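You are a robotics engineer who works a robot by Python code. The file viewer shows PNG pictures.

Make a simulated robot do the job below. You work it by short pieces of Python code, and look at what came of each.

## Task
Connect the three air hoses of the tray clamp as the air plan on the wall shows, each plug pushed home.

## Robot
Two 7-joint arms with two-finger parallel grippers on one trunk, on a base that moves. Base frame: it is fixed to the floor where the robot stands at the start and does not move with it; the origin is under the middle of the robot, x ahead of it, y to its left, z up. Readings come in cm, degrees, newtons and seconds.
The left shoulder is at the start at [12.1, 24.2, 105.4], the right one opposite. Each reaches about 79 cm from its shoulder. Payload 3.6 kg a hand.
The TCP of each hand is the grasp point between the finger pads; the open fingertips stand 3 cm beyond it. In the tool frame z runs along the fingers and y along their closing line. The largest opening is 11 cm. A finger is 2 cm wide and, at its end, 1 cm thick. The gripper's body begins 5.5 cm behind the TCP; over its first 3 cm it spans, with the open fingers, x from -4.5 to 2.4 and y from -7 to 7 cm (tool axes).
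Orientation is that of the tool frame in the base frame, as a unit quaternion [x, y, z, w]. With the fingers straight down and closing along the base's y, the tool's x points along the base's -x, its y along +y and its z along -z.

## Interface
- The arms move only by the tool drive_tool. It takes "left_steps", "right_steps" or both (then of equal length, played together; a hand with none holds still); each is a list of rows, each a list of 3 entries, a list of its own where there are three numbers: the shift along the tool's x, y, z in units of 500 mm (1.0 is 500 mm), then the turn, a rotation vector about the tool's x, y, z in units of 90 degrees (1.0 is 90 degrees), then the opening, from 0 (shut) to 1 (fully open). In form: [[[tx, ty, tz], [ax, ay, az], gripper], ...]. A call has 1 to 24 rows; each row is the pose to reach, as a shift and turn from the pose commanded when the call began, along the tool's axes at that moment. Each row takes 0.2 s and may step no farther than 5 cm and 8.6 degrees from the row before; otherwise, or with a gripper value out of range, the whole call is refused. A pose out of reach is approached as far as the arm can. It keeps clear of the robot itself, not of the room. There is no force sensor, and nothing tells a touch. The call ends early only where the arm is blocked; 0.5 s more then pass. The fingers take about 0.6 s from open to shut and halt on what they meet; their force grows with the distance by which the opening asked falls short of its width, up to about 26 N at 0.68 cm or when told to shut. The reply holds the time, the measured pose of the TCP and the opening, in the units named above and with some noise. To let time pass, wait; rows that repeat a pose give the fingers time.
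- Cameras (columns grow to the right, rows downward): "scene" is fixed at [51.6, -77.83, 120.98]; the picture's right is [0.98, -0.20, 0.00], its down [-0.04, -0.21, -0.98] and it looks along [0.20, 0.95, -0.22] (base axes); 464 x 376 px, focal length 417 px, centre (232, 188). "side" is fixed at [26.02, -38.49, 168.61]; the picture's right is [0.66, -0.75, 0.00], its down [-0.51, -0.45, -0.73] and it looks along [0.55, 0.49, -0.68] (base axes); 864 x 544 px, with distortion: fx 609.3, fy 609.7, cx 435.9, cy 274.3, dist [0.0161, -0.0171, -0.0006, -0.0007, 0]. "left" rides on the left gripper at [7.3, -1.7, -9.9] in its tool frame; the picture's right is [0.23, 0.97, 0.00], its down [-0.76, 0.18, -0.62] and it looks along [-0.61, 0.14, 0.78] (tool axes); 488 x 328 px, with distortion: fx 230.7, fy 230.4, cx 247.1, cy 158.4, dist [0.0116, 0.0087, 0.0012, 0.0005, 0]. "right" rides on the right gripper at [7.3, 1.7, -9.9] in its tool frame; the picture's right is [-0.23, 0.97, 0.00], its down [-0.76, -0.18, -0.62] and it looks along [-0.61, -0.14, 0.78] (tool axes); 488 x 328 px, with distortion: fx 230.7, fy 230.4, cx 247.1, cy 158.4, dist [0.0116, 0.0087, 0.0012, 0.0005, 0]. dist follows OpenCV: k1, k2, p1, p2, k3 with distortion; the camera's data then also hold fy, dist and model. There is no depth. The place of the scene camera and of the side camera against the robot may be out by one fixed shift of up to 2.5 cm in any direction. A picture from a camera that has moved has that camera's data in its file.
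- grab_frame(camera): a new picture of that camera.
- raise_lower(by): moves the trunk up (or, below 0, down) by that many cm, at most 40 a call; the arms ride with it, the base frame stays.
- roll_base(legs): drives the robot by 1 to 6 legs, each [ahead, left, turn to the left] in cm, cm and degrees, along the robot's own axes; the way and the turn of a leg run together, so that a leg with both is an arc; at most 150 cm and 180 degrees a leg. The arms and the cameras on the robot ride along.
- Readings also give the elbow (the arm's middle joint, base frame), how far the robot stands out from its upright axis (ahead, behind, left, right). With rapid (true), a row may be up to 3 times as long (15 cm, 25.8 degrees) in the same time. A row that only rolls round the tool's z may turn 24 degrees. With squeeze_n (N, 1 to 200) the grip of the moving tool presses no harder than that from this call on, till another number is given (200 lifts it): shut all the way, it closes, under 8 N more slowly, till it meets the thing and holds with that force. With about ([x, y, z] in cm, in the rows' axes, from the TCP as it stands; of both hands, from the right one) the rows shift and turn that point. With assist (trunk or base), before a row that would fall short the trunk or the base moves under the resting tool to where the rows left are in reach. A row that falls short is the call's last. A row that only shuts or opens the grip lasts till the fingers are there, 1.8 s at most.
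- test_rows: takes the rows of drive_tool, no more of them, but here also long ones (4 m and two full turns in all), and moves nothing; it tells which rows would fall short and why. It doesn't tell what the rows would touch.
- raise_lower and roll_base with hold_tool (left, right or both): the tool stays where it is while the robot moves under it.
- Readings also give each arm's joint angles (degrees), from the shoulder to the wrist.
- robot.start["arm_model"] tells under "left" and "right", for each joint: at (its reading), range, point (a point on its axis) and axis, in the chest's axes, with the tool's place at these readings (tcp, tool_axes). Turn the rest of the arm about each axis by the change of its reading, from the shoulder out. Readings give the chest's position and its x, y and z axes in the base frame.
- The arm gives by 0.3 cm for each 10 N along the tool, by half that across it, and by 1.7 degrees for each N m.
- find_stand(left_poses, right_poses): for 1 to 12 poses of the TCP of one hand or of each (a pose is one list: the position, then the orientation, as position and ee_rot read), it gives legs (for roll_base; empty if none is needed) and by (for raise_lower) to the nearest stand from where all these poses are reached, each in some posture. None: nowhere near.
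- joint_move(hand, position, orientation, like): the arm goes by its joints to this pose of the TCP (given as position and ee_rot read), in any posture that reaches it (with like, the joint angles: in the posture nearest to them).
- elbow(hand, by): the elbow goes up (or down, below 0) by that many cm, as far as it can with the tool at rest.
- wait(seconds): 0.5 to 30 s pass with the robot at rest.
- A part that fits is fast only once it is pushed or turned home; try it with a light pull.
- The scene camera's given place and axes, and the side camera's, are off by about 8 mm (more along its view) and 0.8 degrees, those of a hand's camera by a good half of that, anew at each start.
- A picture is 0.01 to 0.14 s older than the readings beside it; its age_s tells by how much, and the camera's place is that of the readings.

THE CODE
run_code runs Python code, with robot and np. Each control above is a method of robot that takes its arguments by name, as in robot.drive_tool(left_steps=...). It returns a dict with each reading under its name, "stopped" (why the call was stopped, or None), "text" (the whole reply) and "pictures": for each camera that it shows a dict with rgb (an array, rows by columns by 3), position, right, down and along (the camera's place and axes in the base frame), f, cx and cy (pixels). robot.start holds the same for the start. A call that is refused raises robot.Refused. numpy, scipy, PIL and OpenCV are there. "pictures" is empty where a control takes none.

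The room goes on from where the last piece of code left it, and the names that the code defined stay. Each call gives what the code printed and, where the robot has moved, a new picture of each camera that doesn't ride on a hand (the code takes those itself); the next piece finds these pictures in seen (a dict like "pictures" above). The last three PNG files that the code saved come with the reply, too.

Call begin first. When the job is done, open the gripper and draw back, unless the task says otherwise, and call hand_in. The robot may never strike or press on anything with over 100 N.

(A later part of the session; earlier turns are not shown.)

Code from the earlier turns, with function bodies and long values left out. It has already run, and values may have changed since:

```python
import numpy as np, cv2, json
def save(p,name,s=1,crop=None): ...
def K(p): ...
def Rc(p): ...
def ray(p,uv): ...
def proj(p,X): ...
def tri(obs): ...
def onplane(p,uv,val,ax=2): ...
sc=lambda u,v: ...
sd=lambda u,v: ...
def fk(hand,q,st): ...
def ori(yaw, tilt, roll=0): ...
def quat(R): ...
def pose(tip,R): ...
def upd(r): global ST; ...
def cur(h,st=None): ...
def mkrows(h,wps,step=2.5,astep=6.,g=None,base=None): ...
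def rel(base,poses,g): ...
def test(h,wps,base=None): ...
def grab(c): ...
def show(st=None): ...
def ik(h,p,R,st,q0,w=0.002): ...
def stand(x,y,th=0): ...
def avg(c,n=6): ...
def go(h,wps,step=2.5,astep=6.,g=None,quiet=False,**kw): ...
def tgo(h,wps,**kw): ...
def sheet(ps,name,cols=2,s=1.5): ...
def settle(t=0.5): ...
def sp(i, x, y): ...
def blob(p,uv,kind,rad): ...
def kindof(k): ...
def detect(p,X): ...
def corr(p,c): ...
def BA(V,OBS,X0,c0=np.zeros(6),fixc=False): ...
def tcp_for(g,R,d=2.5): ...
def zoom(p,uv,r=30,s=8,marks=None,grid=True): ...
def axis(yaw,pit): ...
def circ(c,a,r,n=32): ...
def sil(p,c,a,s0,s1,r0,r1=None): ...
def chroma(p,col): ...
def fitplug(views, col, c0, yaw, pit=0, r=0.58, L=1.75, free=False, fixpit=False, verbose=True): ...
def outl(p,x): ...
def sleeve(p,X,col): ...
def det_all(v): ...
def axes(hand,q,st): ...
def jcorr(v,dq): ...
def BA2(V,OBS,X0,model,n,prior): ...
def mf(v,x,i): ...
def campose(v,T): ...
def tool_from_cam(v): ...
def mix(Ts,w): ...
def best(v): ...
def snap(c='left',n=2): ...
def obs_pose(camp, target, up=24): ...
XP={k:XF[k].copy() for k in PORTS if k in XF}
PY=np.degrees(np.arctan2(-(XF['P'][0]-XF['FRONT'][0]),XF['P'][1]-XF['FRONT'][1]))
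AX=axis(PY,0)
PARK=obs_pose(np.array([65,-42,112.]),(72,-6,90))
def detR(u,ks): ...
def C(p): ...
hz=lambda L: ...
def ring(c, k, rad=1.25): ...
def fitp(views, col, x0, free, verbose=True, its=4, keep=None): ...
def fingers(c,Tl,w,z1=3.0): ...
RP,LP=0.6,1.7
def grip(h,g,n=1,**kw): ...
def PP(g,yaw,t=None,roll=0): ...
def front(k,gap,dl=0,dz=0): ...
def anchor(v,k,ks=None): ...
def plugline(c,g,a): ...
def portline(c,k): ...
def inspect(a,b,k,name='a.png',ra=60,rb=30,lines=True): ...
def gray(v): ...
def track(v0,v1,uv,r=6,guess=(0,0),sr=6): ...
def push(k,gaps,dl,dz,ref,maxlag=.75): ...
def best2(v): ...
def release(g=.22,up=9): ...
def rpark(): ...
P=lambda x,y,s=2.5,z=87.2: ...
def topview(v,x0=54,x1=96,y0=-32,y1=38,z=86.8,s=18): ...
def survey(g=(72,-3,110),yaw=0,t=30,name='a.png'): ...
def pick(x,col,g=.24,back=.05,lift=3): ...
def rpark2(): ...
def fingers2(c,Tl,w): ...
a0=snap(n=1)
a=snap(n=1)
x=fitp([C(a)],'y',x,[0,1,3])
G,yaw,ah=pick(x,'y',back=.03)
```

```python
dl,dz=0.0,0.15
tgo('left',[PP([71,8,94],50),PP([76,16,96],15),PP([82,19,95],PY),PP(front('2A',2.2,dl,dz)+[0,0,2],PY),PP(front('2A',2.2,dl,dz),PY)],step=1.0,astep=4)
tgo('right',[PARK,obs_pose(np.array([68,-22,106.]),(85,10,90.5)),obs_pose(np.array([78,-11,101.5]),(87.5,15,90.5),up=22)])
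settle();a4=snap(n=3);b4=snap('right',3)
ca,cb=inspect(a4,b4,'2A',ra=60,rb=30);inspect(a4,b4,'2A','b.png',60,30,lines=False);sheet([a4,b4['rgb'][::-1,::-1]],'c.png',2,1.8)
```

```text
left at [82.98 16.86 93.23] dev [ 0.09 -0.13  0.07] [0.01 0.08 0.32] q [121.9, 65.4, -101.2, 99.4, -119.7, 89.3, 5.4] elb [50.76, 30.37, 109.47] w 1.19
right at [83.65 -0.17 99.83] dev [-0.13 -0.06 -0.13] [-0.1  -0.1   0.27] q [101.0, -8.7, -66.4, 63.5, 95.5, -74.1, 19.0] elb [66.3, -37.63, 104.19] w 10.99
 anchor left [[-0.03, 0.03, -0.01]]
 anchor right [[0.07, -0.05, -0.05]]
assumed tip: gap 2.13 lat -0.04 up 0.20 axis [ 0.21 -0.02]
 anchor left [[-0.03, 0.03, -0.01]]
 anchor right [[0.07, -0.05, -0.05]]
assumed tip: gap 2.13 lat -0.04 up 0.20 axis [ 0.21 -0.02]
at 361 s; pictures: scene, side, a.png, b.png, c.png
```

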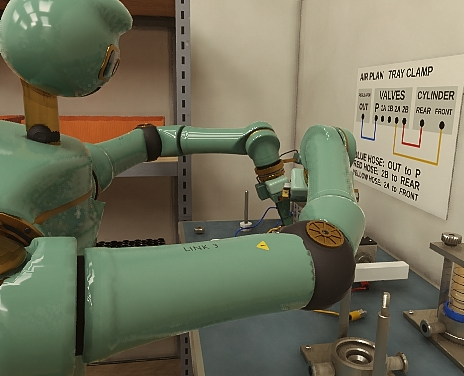

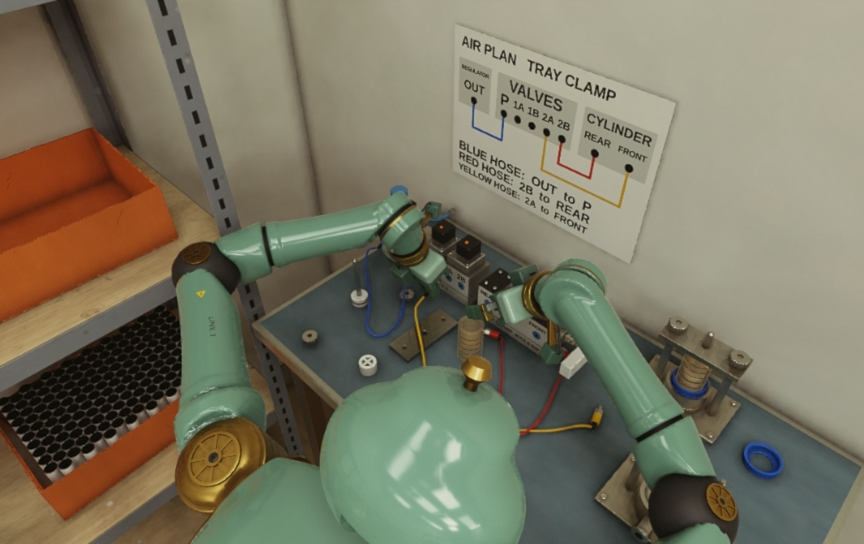

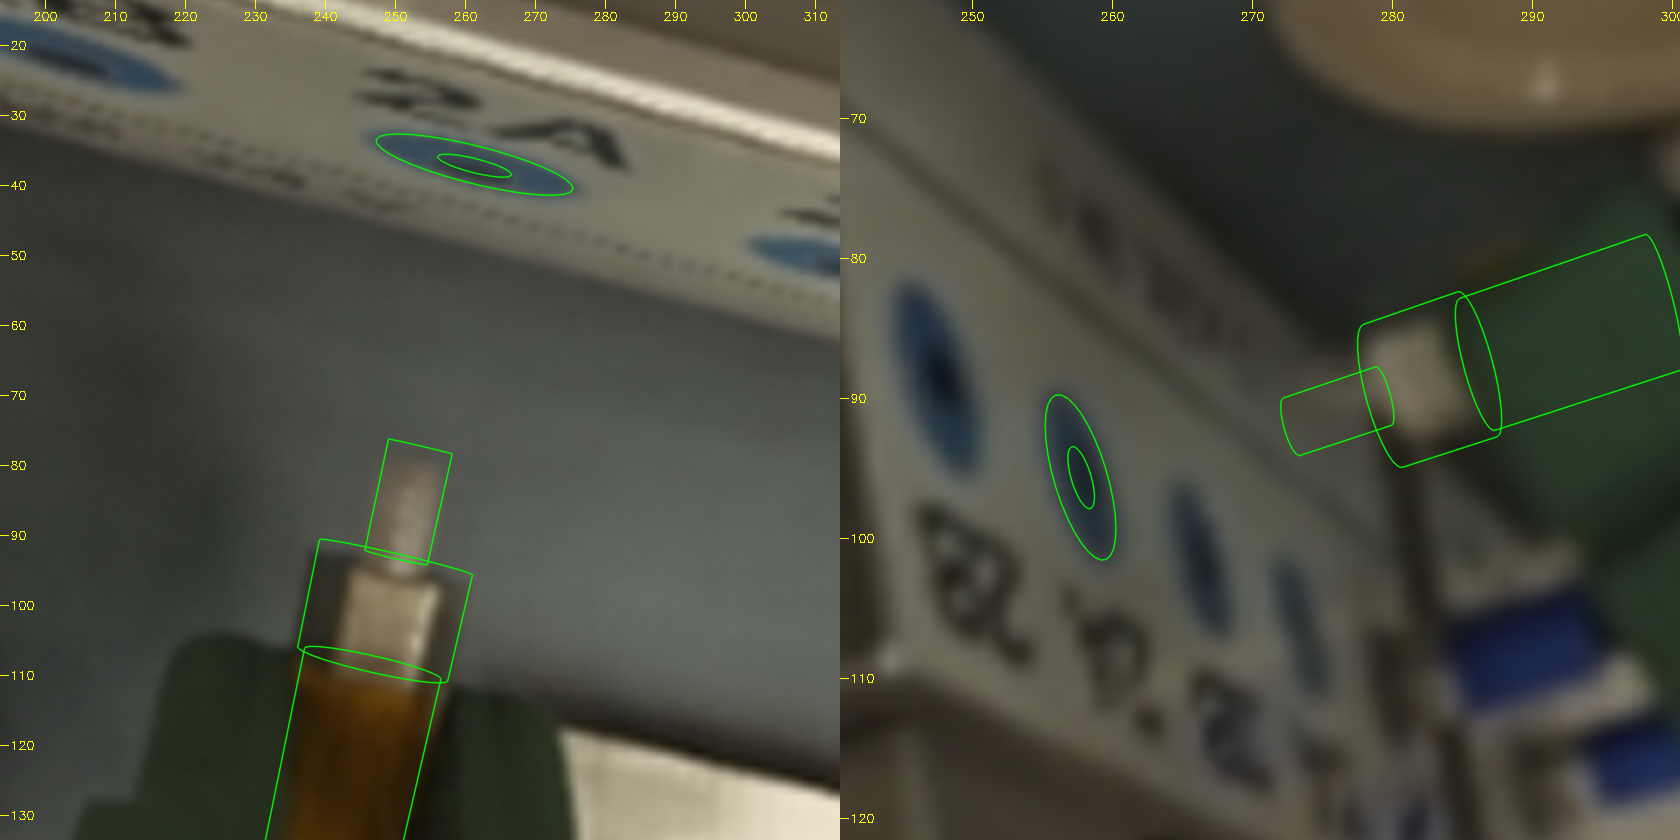

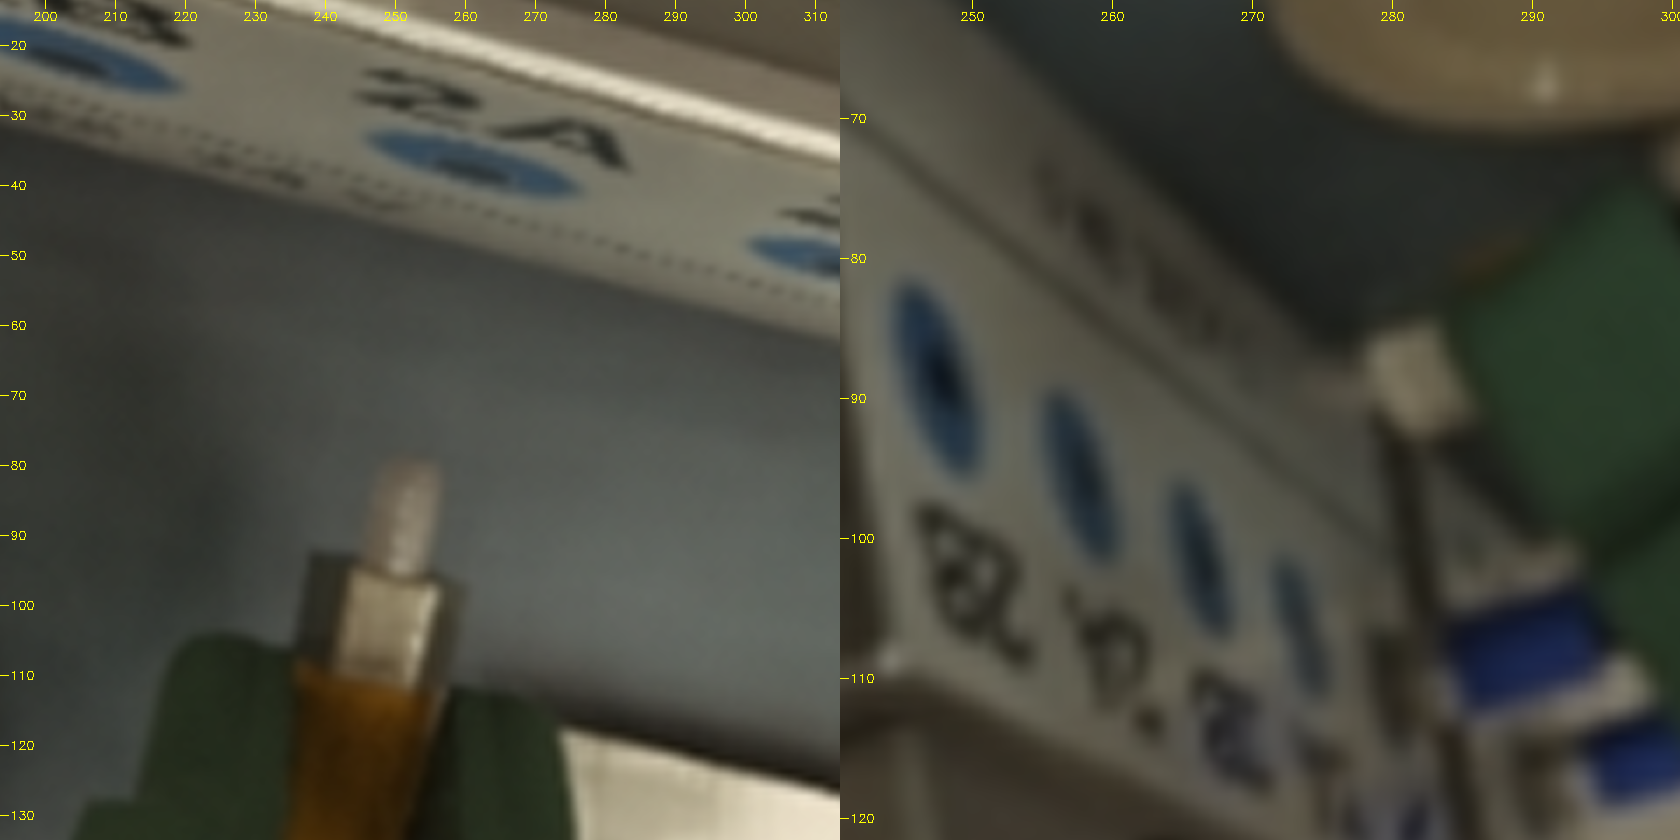

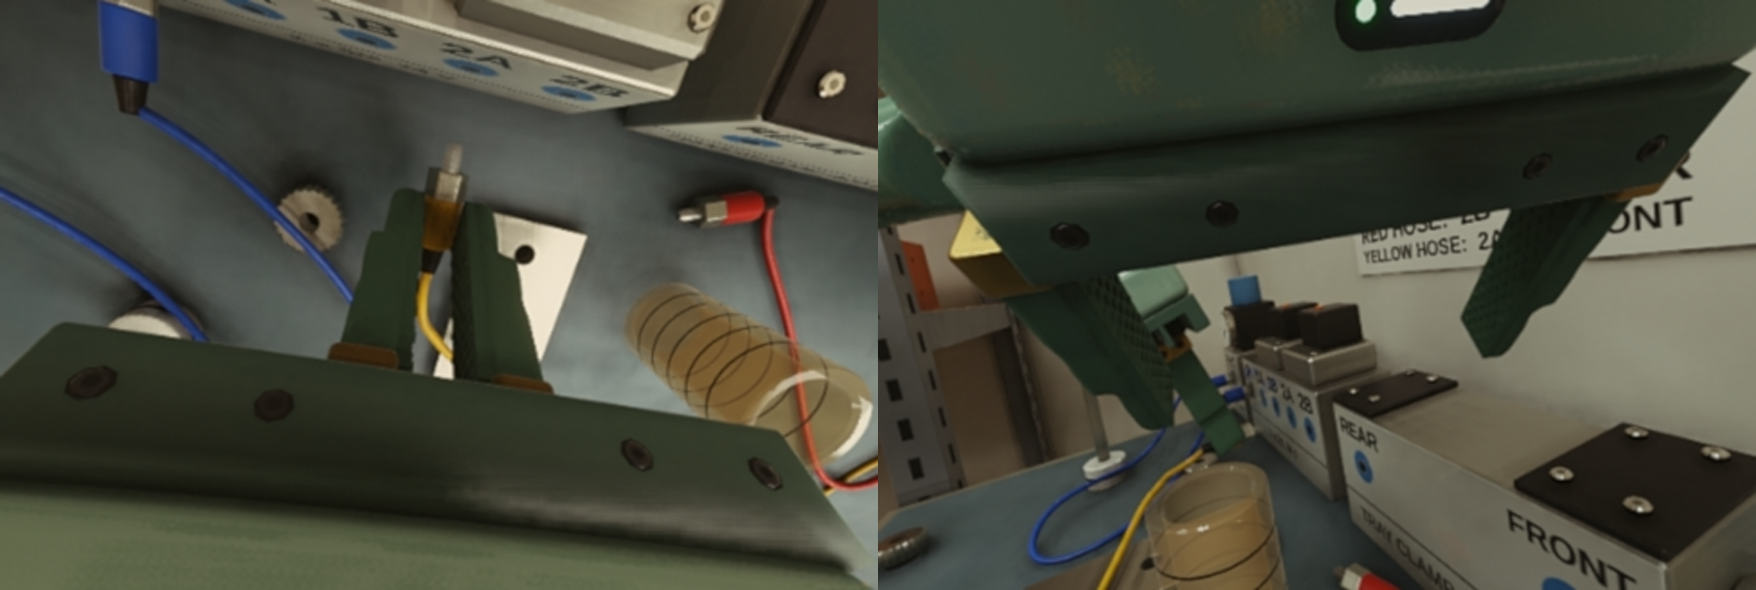

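```python
dl,dz=0.02,0.17
go('left',PP(front('2A',0.6,dl,dz),PY),step=.4);settle()
a4=snap(n=2);b4=snap('right',2);ref=(a4,b4,.6)
o=push('2A',[.2,-.15,-.5],dl,dz,ref,maxlag=.3)
inspect(*o[-1],'2A','b.png',42,21,lines=False);
```

```text
left at [84.47 16.73 93.18] dev [-0.02 -0.2  -0.  ] [0.01 0.08 0.32] q [121.3, 62.9, -100.8, 95.3, -119.0, 88.8, 4.0] elb [52.21, 29.93, 109.91] w 1.19
gap 0.20: seen gap 0.28 rise 0.03 (0.98) | read gap 0.23 lat -0.07 z 0.01 rot [0.03 0.05 0.27] | slip px [0. 0.] 1.0 1.19
gap -0.15: seen gap -0.05 rise 0.02 (0.98) | read gap -0.11 lat -0.12 z 0.09 rot [0.05 0.07 0.21] | slip px [-0.12  0.  ] 0.99 1.19
gap -0.50: seen gap -0.27 rise 0.01 (0.97) | read gap -0.29 lat -0.10 z 0.13 rot [-0.03  0.4   0.3 ] | slip px [-0.12  0.  ] 0.99 1.19
assumed tip: gap -0.35 lat -0.04 up 0.24 axis [ 0.2  -0.26]
at 368 s; pictures: scene, side, b.png
```

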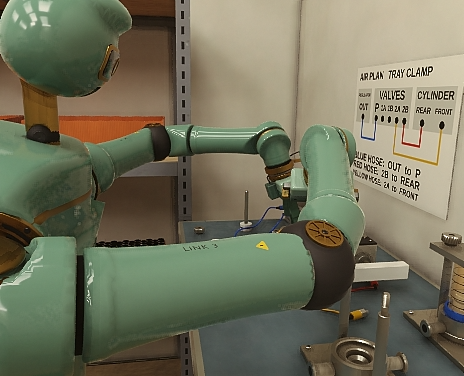

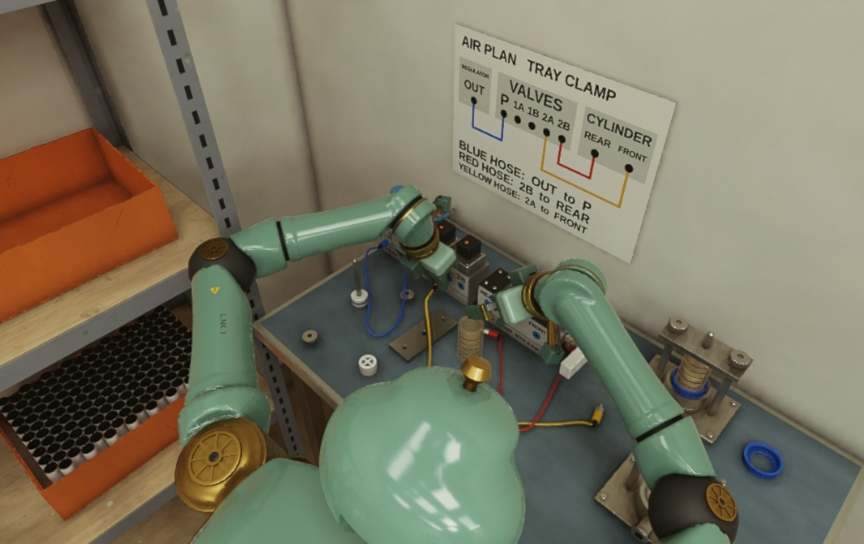

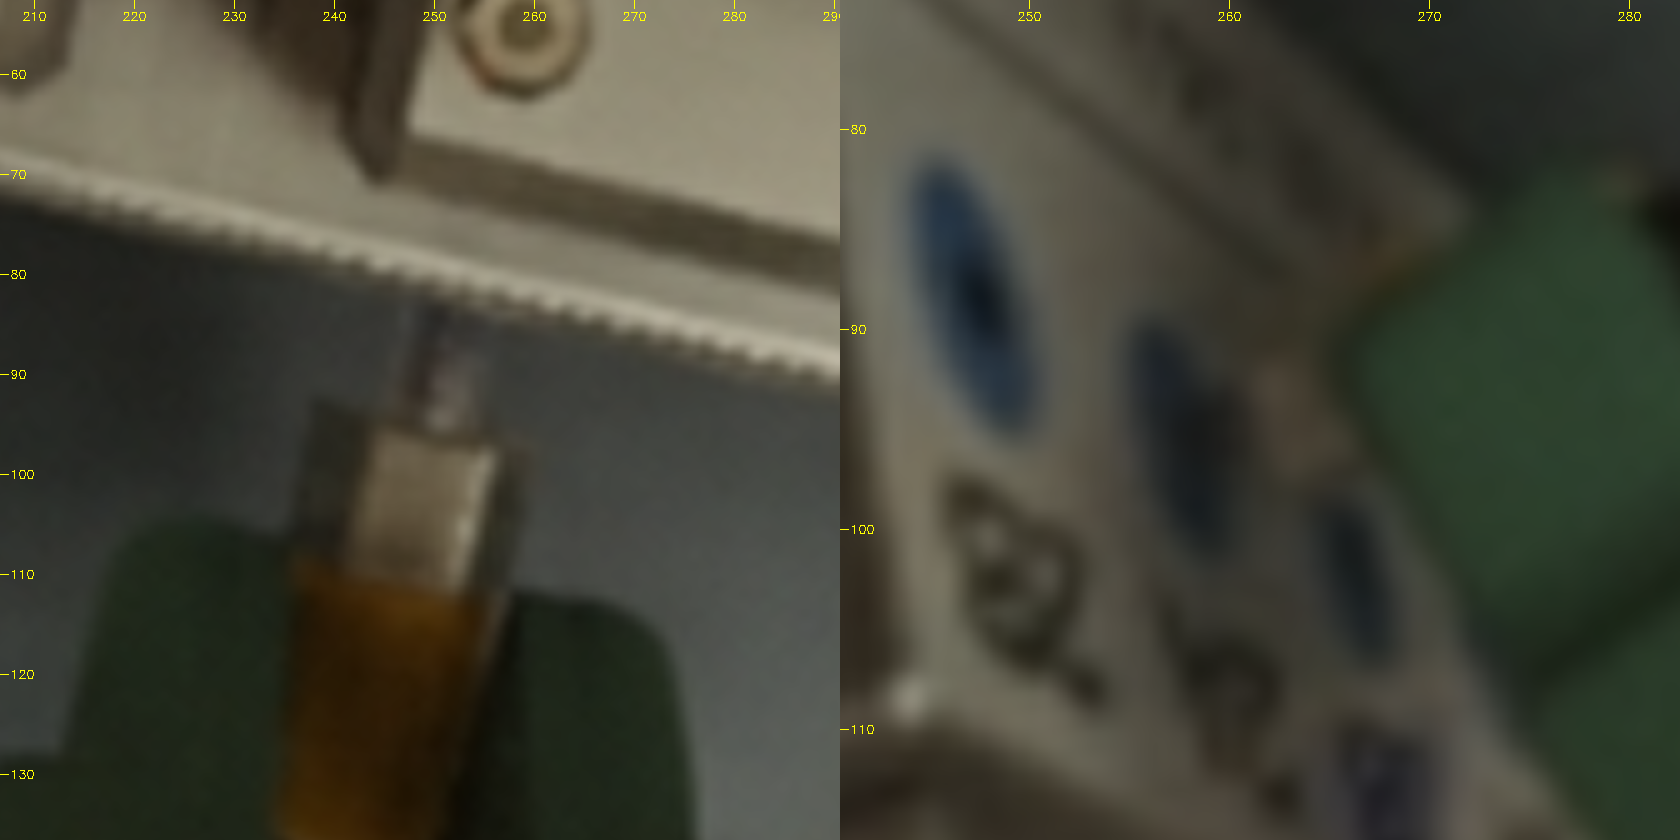

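```python
o=push('2A',[-.8,-1.05,-1.25,-1.45],dl,dz,ref,maxlag=.72)
inspect(*o[-1],'2A','b.png',42,21,lines=False);
```

```text
gap -0.80: seen gap -0.51 rise 0.00 (0.95) | read gap -0.56 lat -0.03 z 0.08 rot [-0.01  0.65  0.41] | slip px [-0.12  0.  ] 0.99 1.19
gap -1.05: seen gap -0.66 rise -0.00 (0.93) | read gap -0.55 lat 0.00 z 0.13 rot [-0.1   0.8   0.42] | slip px [-0.12  0.  ] 0.99 1.19
gap -1.25: seen gap -0.89 rise 0.02 (0.92) | read gap -0.92 lat -0.09 z 0.08 rot [ 0.02  0.39 -0.06] | slip px [-0.12  0.  ] 0.99 1.19
gap -1.45: seen gap -1.06 rise 0.04 (0.91) | read gap -0.94 lat -0.15 z 0.08 rot [ 0.02  0.64 -0.03] | slip px [0. 0.] 0.99 1.19
assumed tip: gap -0.91 lat -0.13 up 0.21 axis [-0.03 -0.64]
at 373 s; pictures: scene, side, b.png
```

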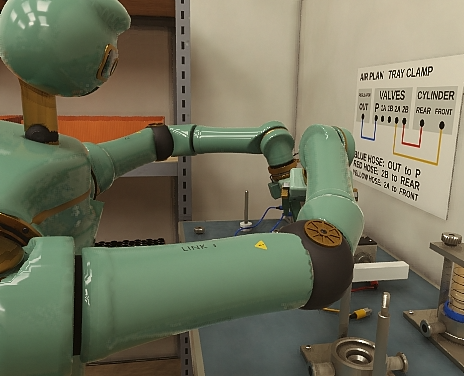

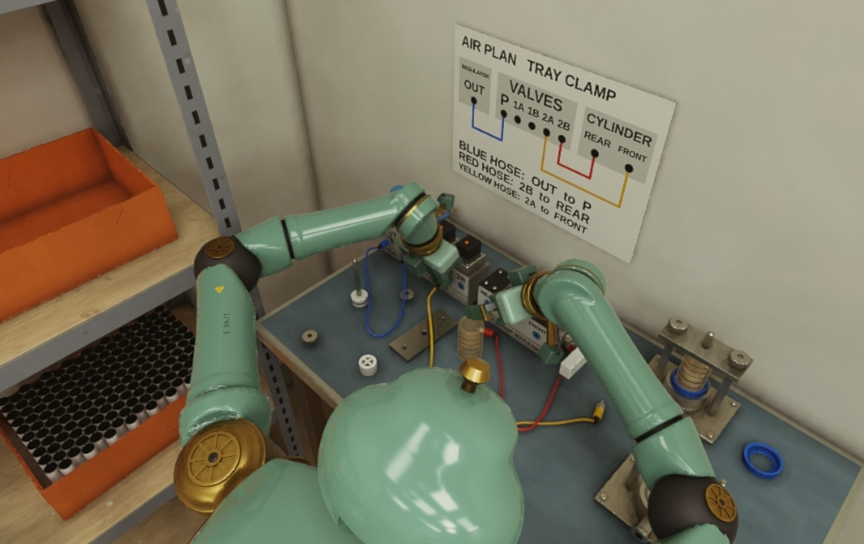

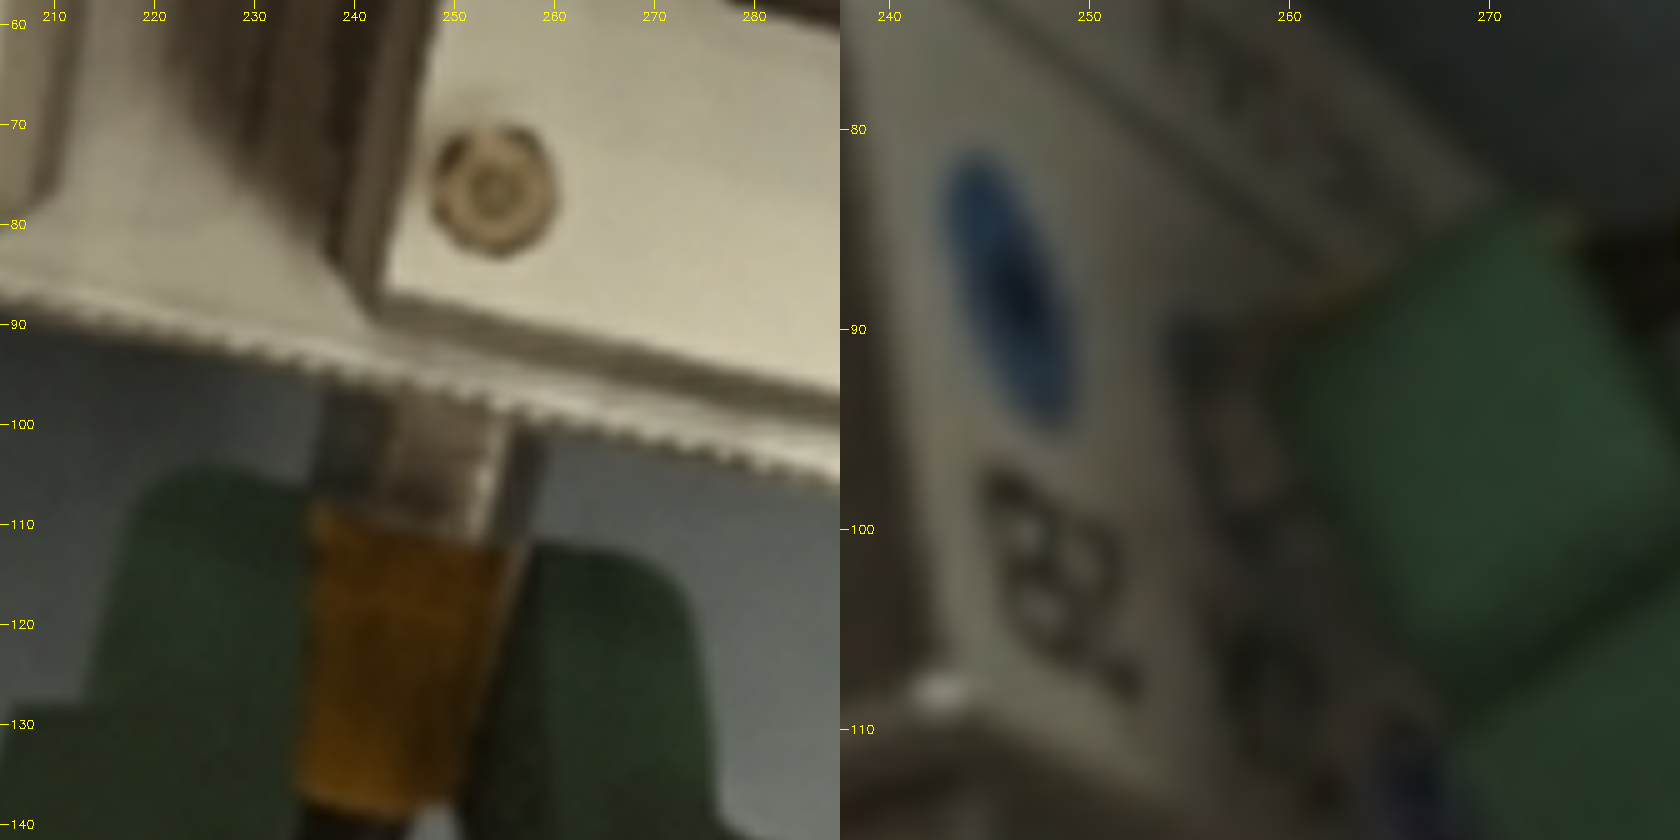

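```python
o=push('2A',[-1.55,-.95,-.7,-.95],dl,dz,ref,maxlag=.8)
a_=o[2][0];g_=-.7-(best2(a_)[0]-a_['cmd'][0])@AX;print('under pull',g_)
assert g_<-.8
release();settle()
a=snap();b=snap('right')
sheet([zoom(a,proj(C(a),XP['2A']-AX),70,6),zoom(b,proj(C(b),XP['2A']-AX),30,14)[::-1,::-1]],'b.png',2,1)
rpark2()
a=survey((76,-4,108),0,30)
```

```text
gap -1.55: seen gap -1.05 rise 0.03 (0.90) | read gap -0.94 lat -0.15 z 0.08 rot [ 0.02  0.65 -0.02] | slip px [-0.12  0.  ] 0.99 1.19
gap -0.95: seen gap -0.91 rise 0.07 (0.90) | read gap -0.90 lat -0.05 z 0.06 rot [ 0.07  0.02 -0.12] | slip px [-0.12  0.  ] 0.99 1.19
gap -0.70: seen gap -0.83 rise 0.12 (0.92) | read gap -1.01 lat -0.05 z 0.18 rot [ 0.22 -0.67 -0.19] | slip px [-0.12 -0.12] 0.99 1.19
gap -0.95: seen gap -0.90 rise 0.10 (0.91) | read gap -0.97 lat -0.09 z 0.17 rot [ 0.24 -0.36 -0.08] | slip px [ 0.   -0.12] 0.99 1.19
under pull -1.011769992801978
2.38
left at [ 83.04  16.96 102.22] dev [-0.   -0.04  0.04] [ 0.28 -0.4   0.02] q [130.8, 62.3, -99.0, 93.9, -118.9, 101.8, -3.5] elb [51.11, 29.47, 113.2] w 2.38
right at [ 67.94 -43.11 111.87] dev [-0.11 -0.13 -0.07] [ 0.12 -0.15  0.2 ] q [110.9, 62.8, -52.8, 113.8, 160.5, -114.2, 22.6] elb [52.09, -71.72, 109.87] w 10.99
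left at [ 74.63  -4.1  110.31] dev [ 0.   -0.1  -0.07] [ 0.25 -0.02 -0.05] q [138.6, 43.2, -88.7, 116.5, -123.3, 112.5, 36.1] elb [55.98, 22.82, 120.24] w 11.03
at 389 s; pictures: scene, side, b.png, a.png
```

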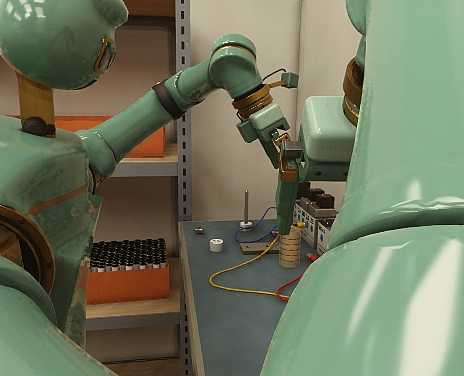

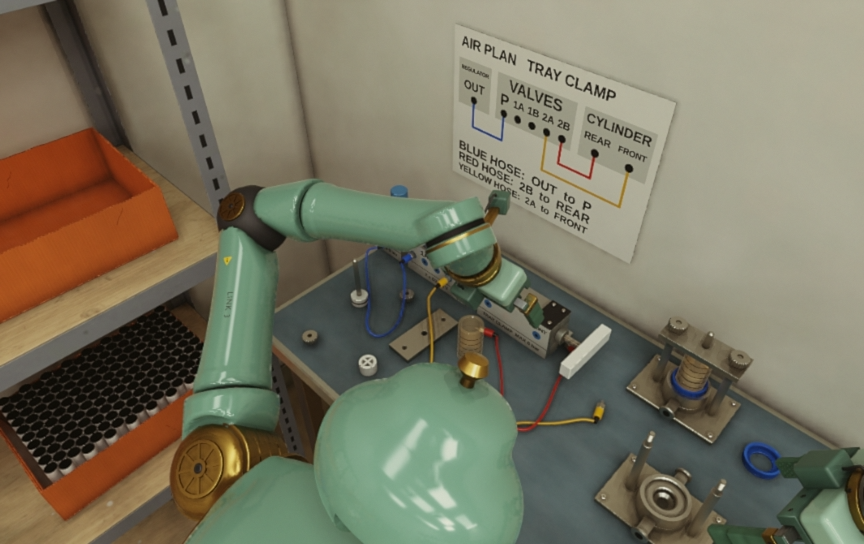

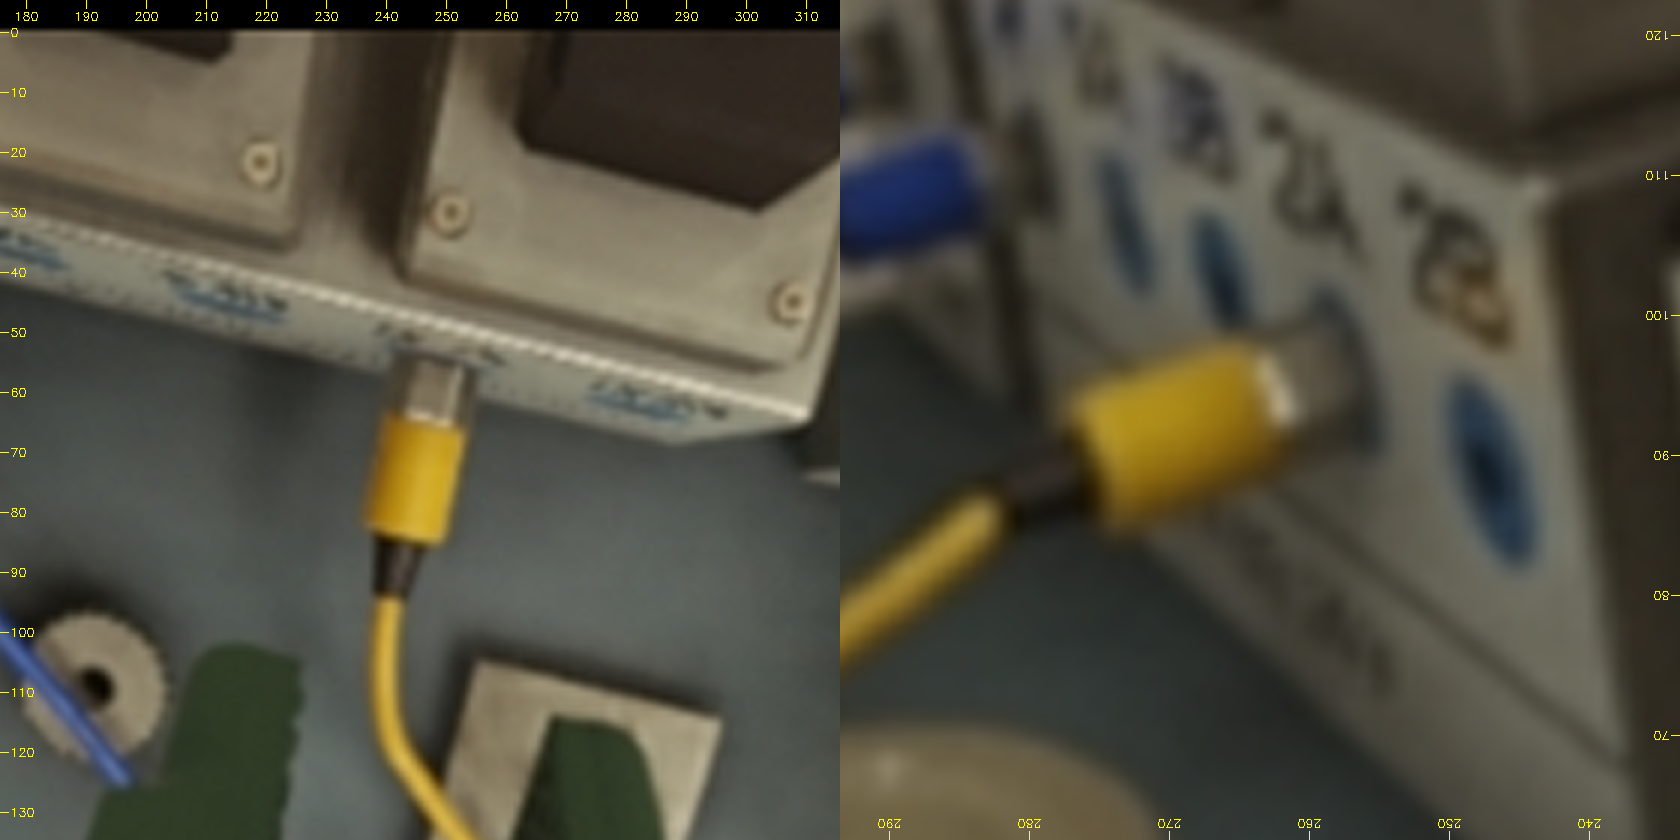

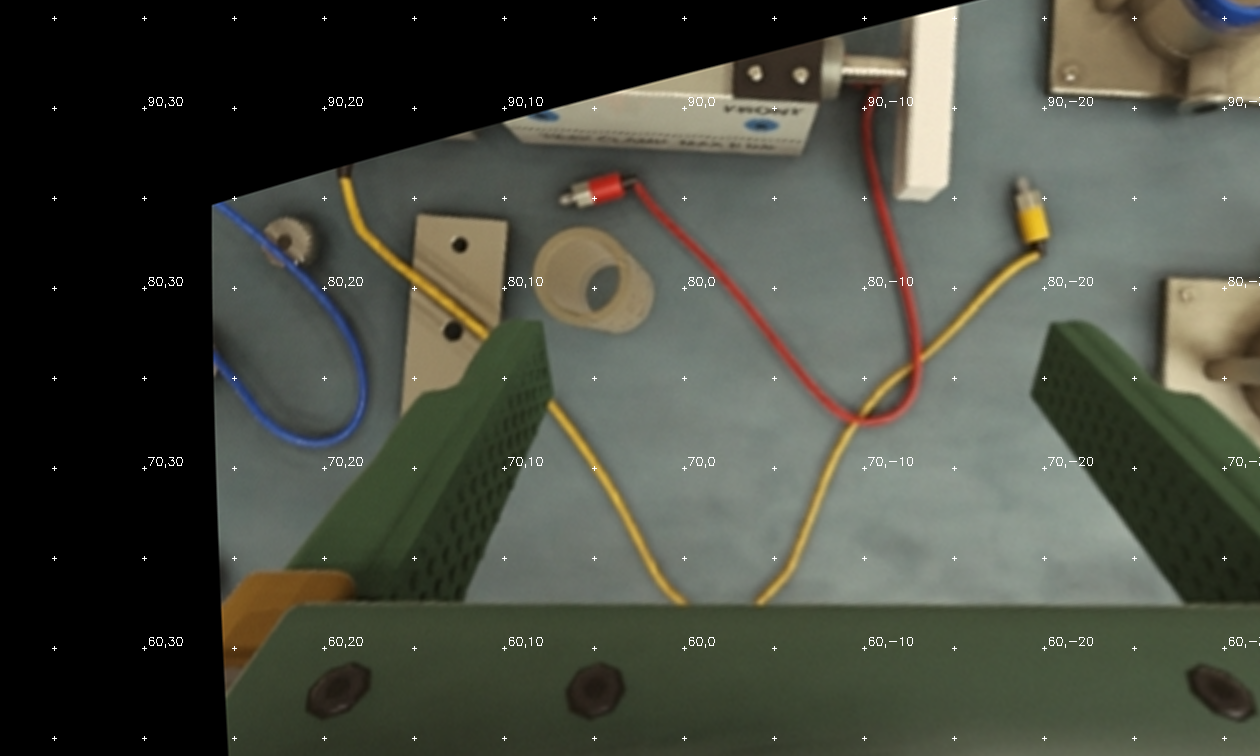

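```python
Q=np.array([74.8,-7.1,86.65])
tgo('left',[PP(Q+[0,0,10],45,5),PP(Q+[0,0,4],47,5)],g=.18);settle();a=snap(n=1)
sheet([zoom(a,(245,115),100,4,fingers2(C(a),PP(Q,47,0),2.0))],'a.png',1,1)
```

```text
left at [74.72 -7.37 93.4 ] dev [ 0.08 -0.09  0.01] [ 0.28  0.13 -0.17] q [114.6, 33.5, -90.8, 107.2, -124.7, 116.1, 81.4] elb [62.53, 18.2, 111.02] w 2.04
at 392 s; pictures: scene, side, a.png
```

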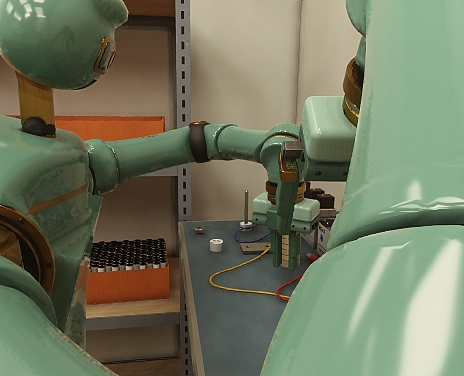

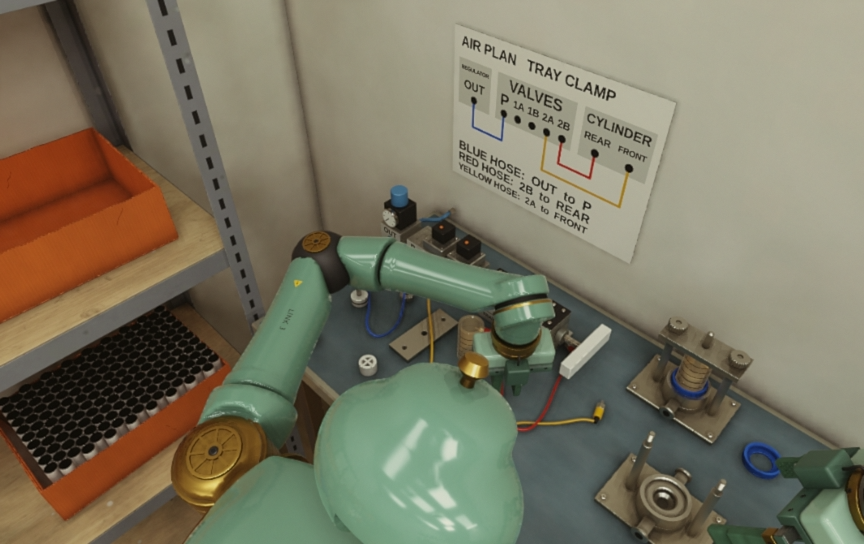

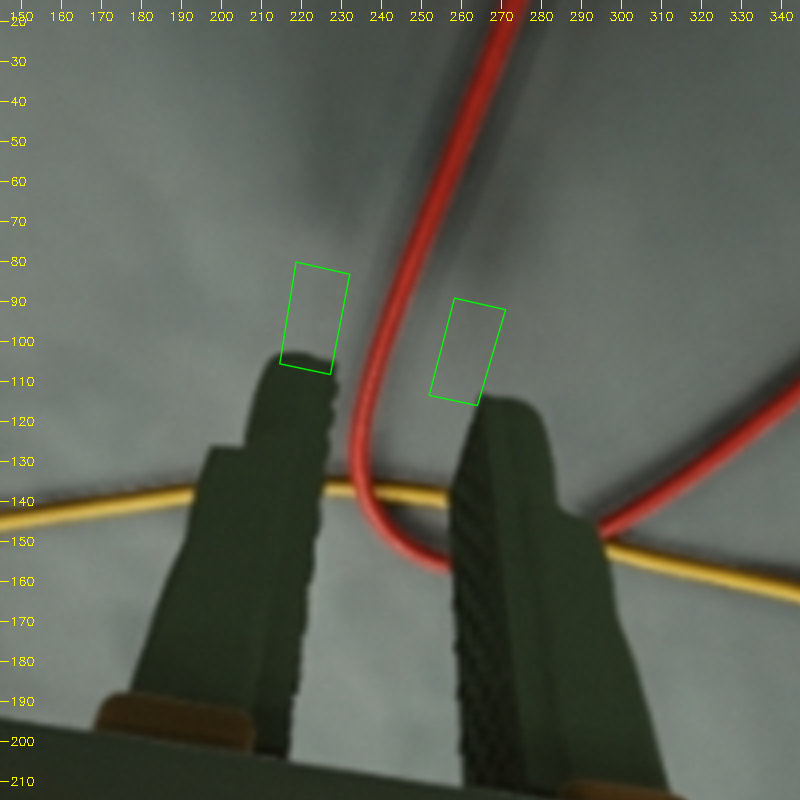

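```python
Q=np.array([74.7,-7.0,86.65])
go('left',[PP(Q+[0,0,1.5],45,0),PP(Q,45,0)],step=.7);print(grip('left',.02))
tgo('left',[PP(Q+[-.8,-.6,2.5],42,0),PP([69.5,-10.5,90],35,0)],step=.6,astep=3);a0=snap(n=1)
sheet([a0],'a.png',1,2)
```

```text
left at [74.69 -7.02 89.49] dev [-0.01 -0.02  0.09] [0.11 0.04 0.28] q [108.1, 35.6, -90.0, 106.5, -123.5, 110.8, 79.9] elb [62.45, 19.07, 108.19] w 2.04
0.33
left at [ 69.51 -10.69  92.71] dev [ 0.01 -0.19 -0.04] [ 0.21 -0.29  0.17] q [111.7, 32.2, -87.3, 115.4, -120.7, 114.2, 80.8] elb [63.2, 17.57, 109.79] w 0.33
at 399 s; pictures: scene, side, a.png
```

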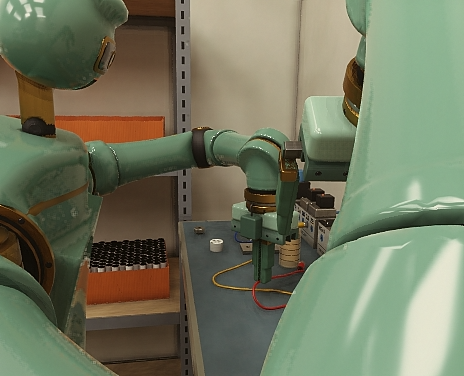

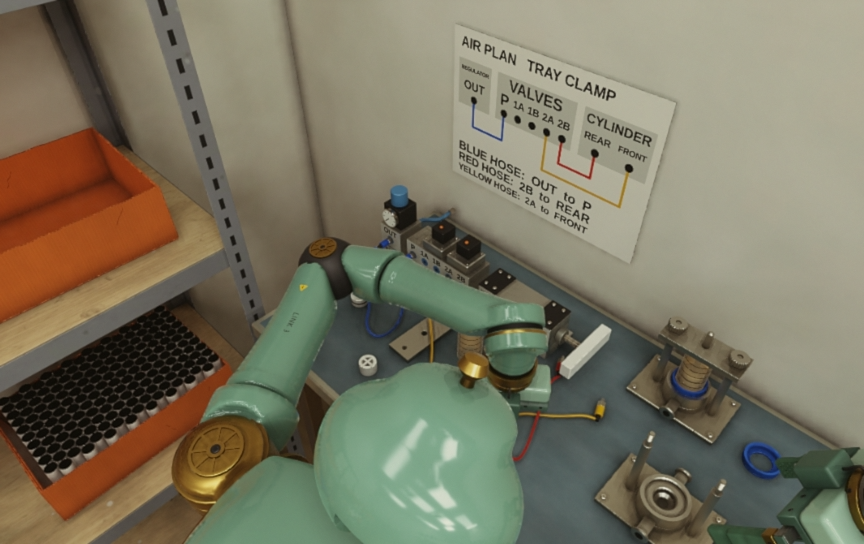

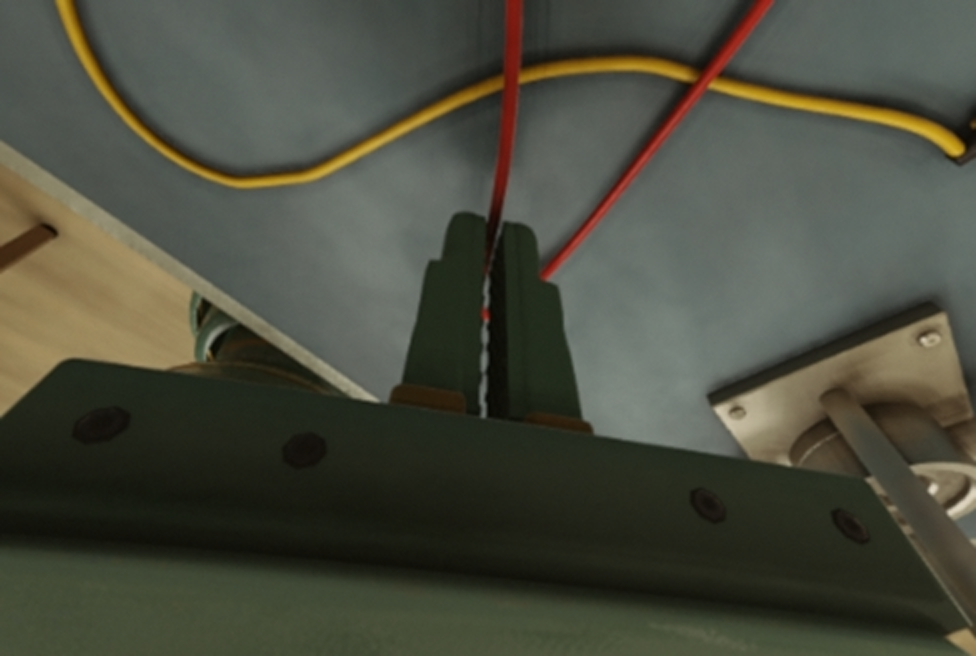

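```python
tgo('left',[PP([63,-11,90],28,0),PP([62.5,-11,87.2],28,0)],step=.6,astep=3);grip('left',.15)
go('left',PP([62.5,-11,94],28,0),step=1.2)
a=survey((73,-4,108),0,28)
```

```text
left at [ 62.59 -11.14  89.92] dev [ 0.09 -0.14 -0.03] [0.11 0.03 0.24] q [107.5, 32.6, -87.3, 129.7, -123.1, 112.5, 88.3] elb [63.36, 17.72, 107.91] w 0.34
left at [ 62.49 -11.09  96.84] dev [-0.01 -0.09  0.09] [0.   0.   0.24] q [115.4, 32.3, -81.0, 127.4, -114.8, 118.7, 84.3] elb [62.86, 17.75, 112.04] w 1.68
left at [ 71.55  -3.86 110.45] dev [-0.16  0.14  0.02] [-0.17 -0.02  0.19] q [138.7, 44.7, -85.5, 120.9, -121.8, 116.7, 37.6] elb [55.2, 23.16, 120.18] w 10.99
at 410 s; pictures: scene, side, a.png
```

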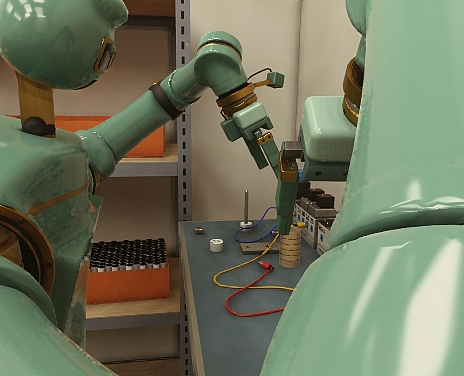

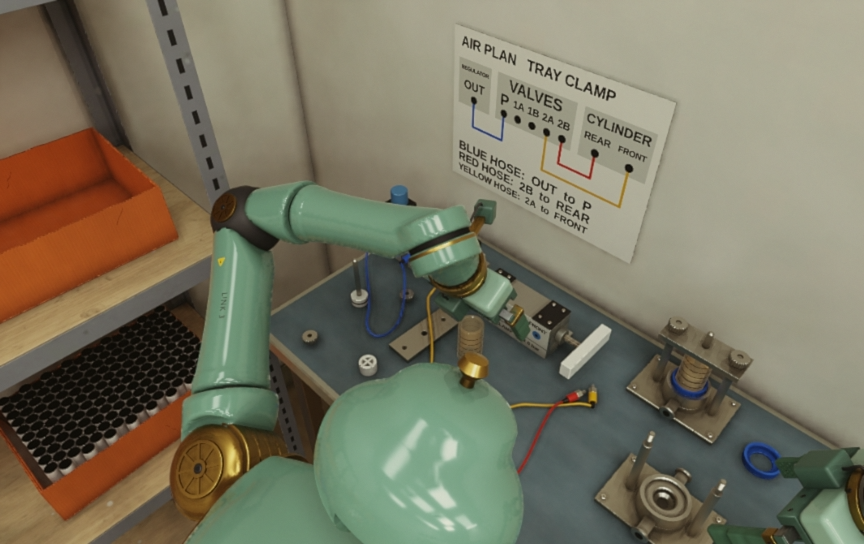

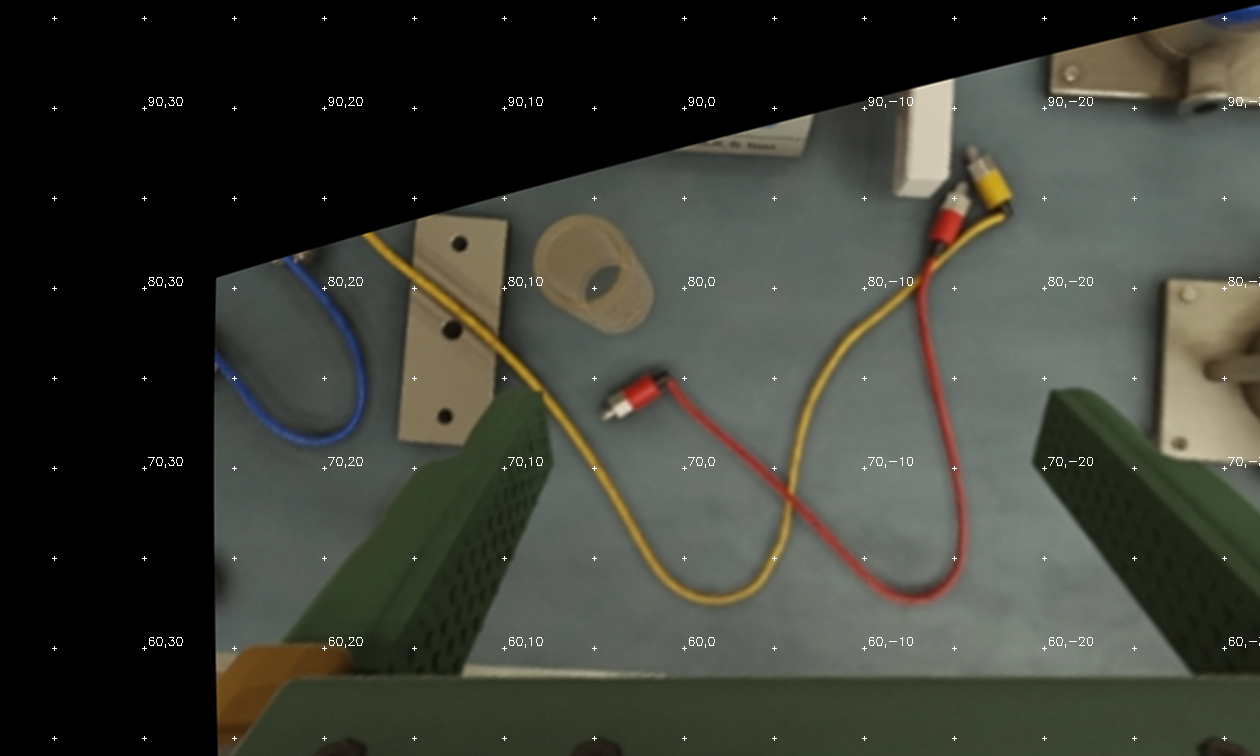

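```python
Q=np.array([72.2,-1.9,86.63])
tgo('left',[PP(Q+[0,0,10],43,5),PP(Q+[0,0,4],43,5)],g=.18);settle();a=snap(n=1)
sheet([zoom(a,(245,115),100,4,fingers2(C(a),PP(Q,43,0),2.0))],'a.png',1,1)
```

```text
left at [72.15 -2.3  93.19] dev [ 0.13 -0.24 -0.18] [ 0.06 -0.15 -0.04] q [114.4, 44.5, -90.0, 116.8, -125.3, 116.4, 75.9] elb [59.36, 23.02, 110.45] w 1.97
at 414 s; pictures: scene, side, a.png
```

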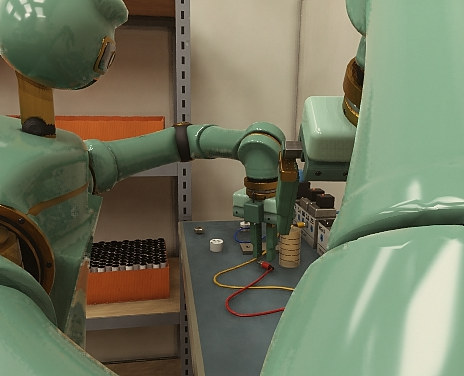

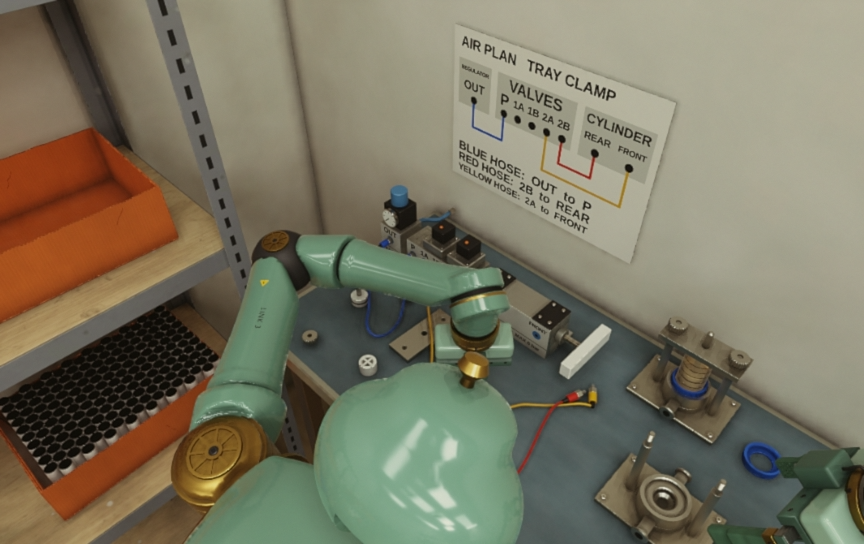

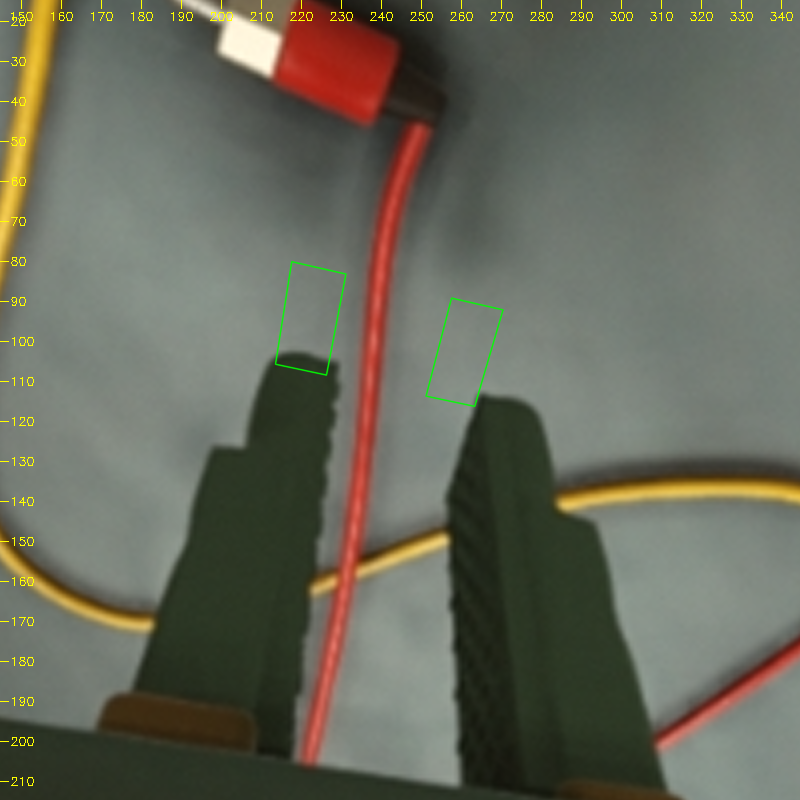

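```python
Q=np.array([72.1,-1.8,86.63])
go('left',[PP(Q+[0,0,1.5],45,0),PP(Q,45,0)],step=.7);print(grip('left',.02))
tgo('left',[PP(Q+[-.8,-.4,1.2],38,0),PP([66.8,-2.6,87.6],0,0),PP([66.8,-2.6,86.9],0,0)],step=.5,astep=3);grip('left',.13)
go('left',PP([66.8,-2.6,93],0,0),step=1.2)
a=survey((73,-4,106),0,28)
```

```text
left at [72.18 -1.82 89.43] dev [ 0.08 -0.02  0.05] [ 0.34 -0.23 -0.33] q [107.7, 46.3, -89.4, 115.3, -124.4, 111.5, 77.3] elb [59.0, 23.98, 107.76] w 1.97
0.14
left at [66.88 -2.52 89.67] dev [0.08 0.08 0.02] [0.23 0.   0.23] q [111.6, 48.8, -92.9, 127.2, -120.7, 108.4, 43.4] elb [57.87, 24.87, 109.1] w 0.14
left at [66.94 -2.6  95.85] dev [0.14 0.   0.1 ] [0.23 0.   0.23] q [119.1, 48.0, -89.0, 124.8, -114.7, 115.4, 38.9] elb [57.76, 24.76, 112.41] w 1.43
left at [ 71.7   -4.06 108.41] dev [-0.01 -0.06 -0.02] [-0.17  0.23  0.19] q [137.0, 45.1, -85.6, 122.8, -122.9, 115.7, 39.5] elb [56.11, 23.53, 119.13] w 10.96
at 425 s; pictures: scene, side, a.png
```

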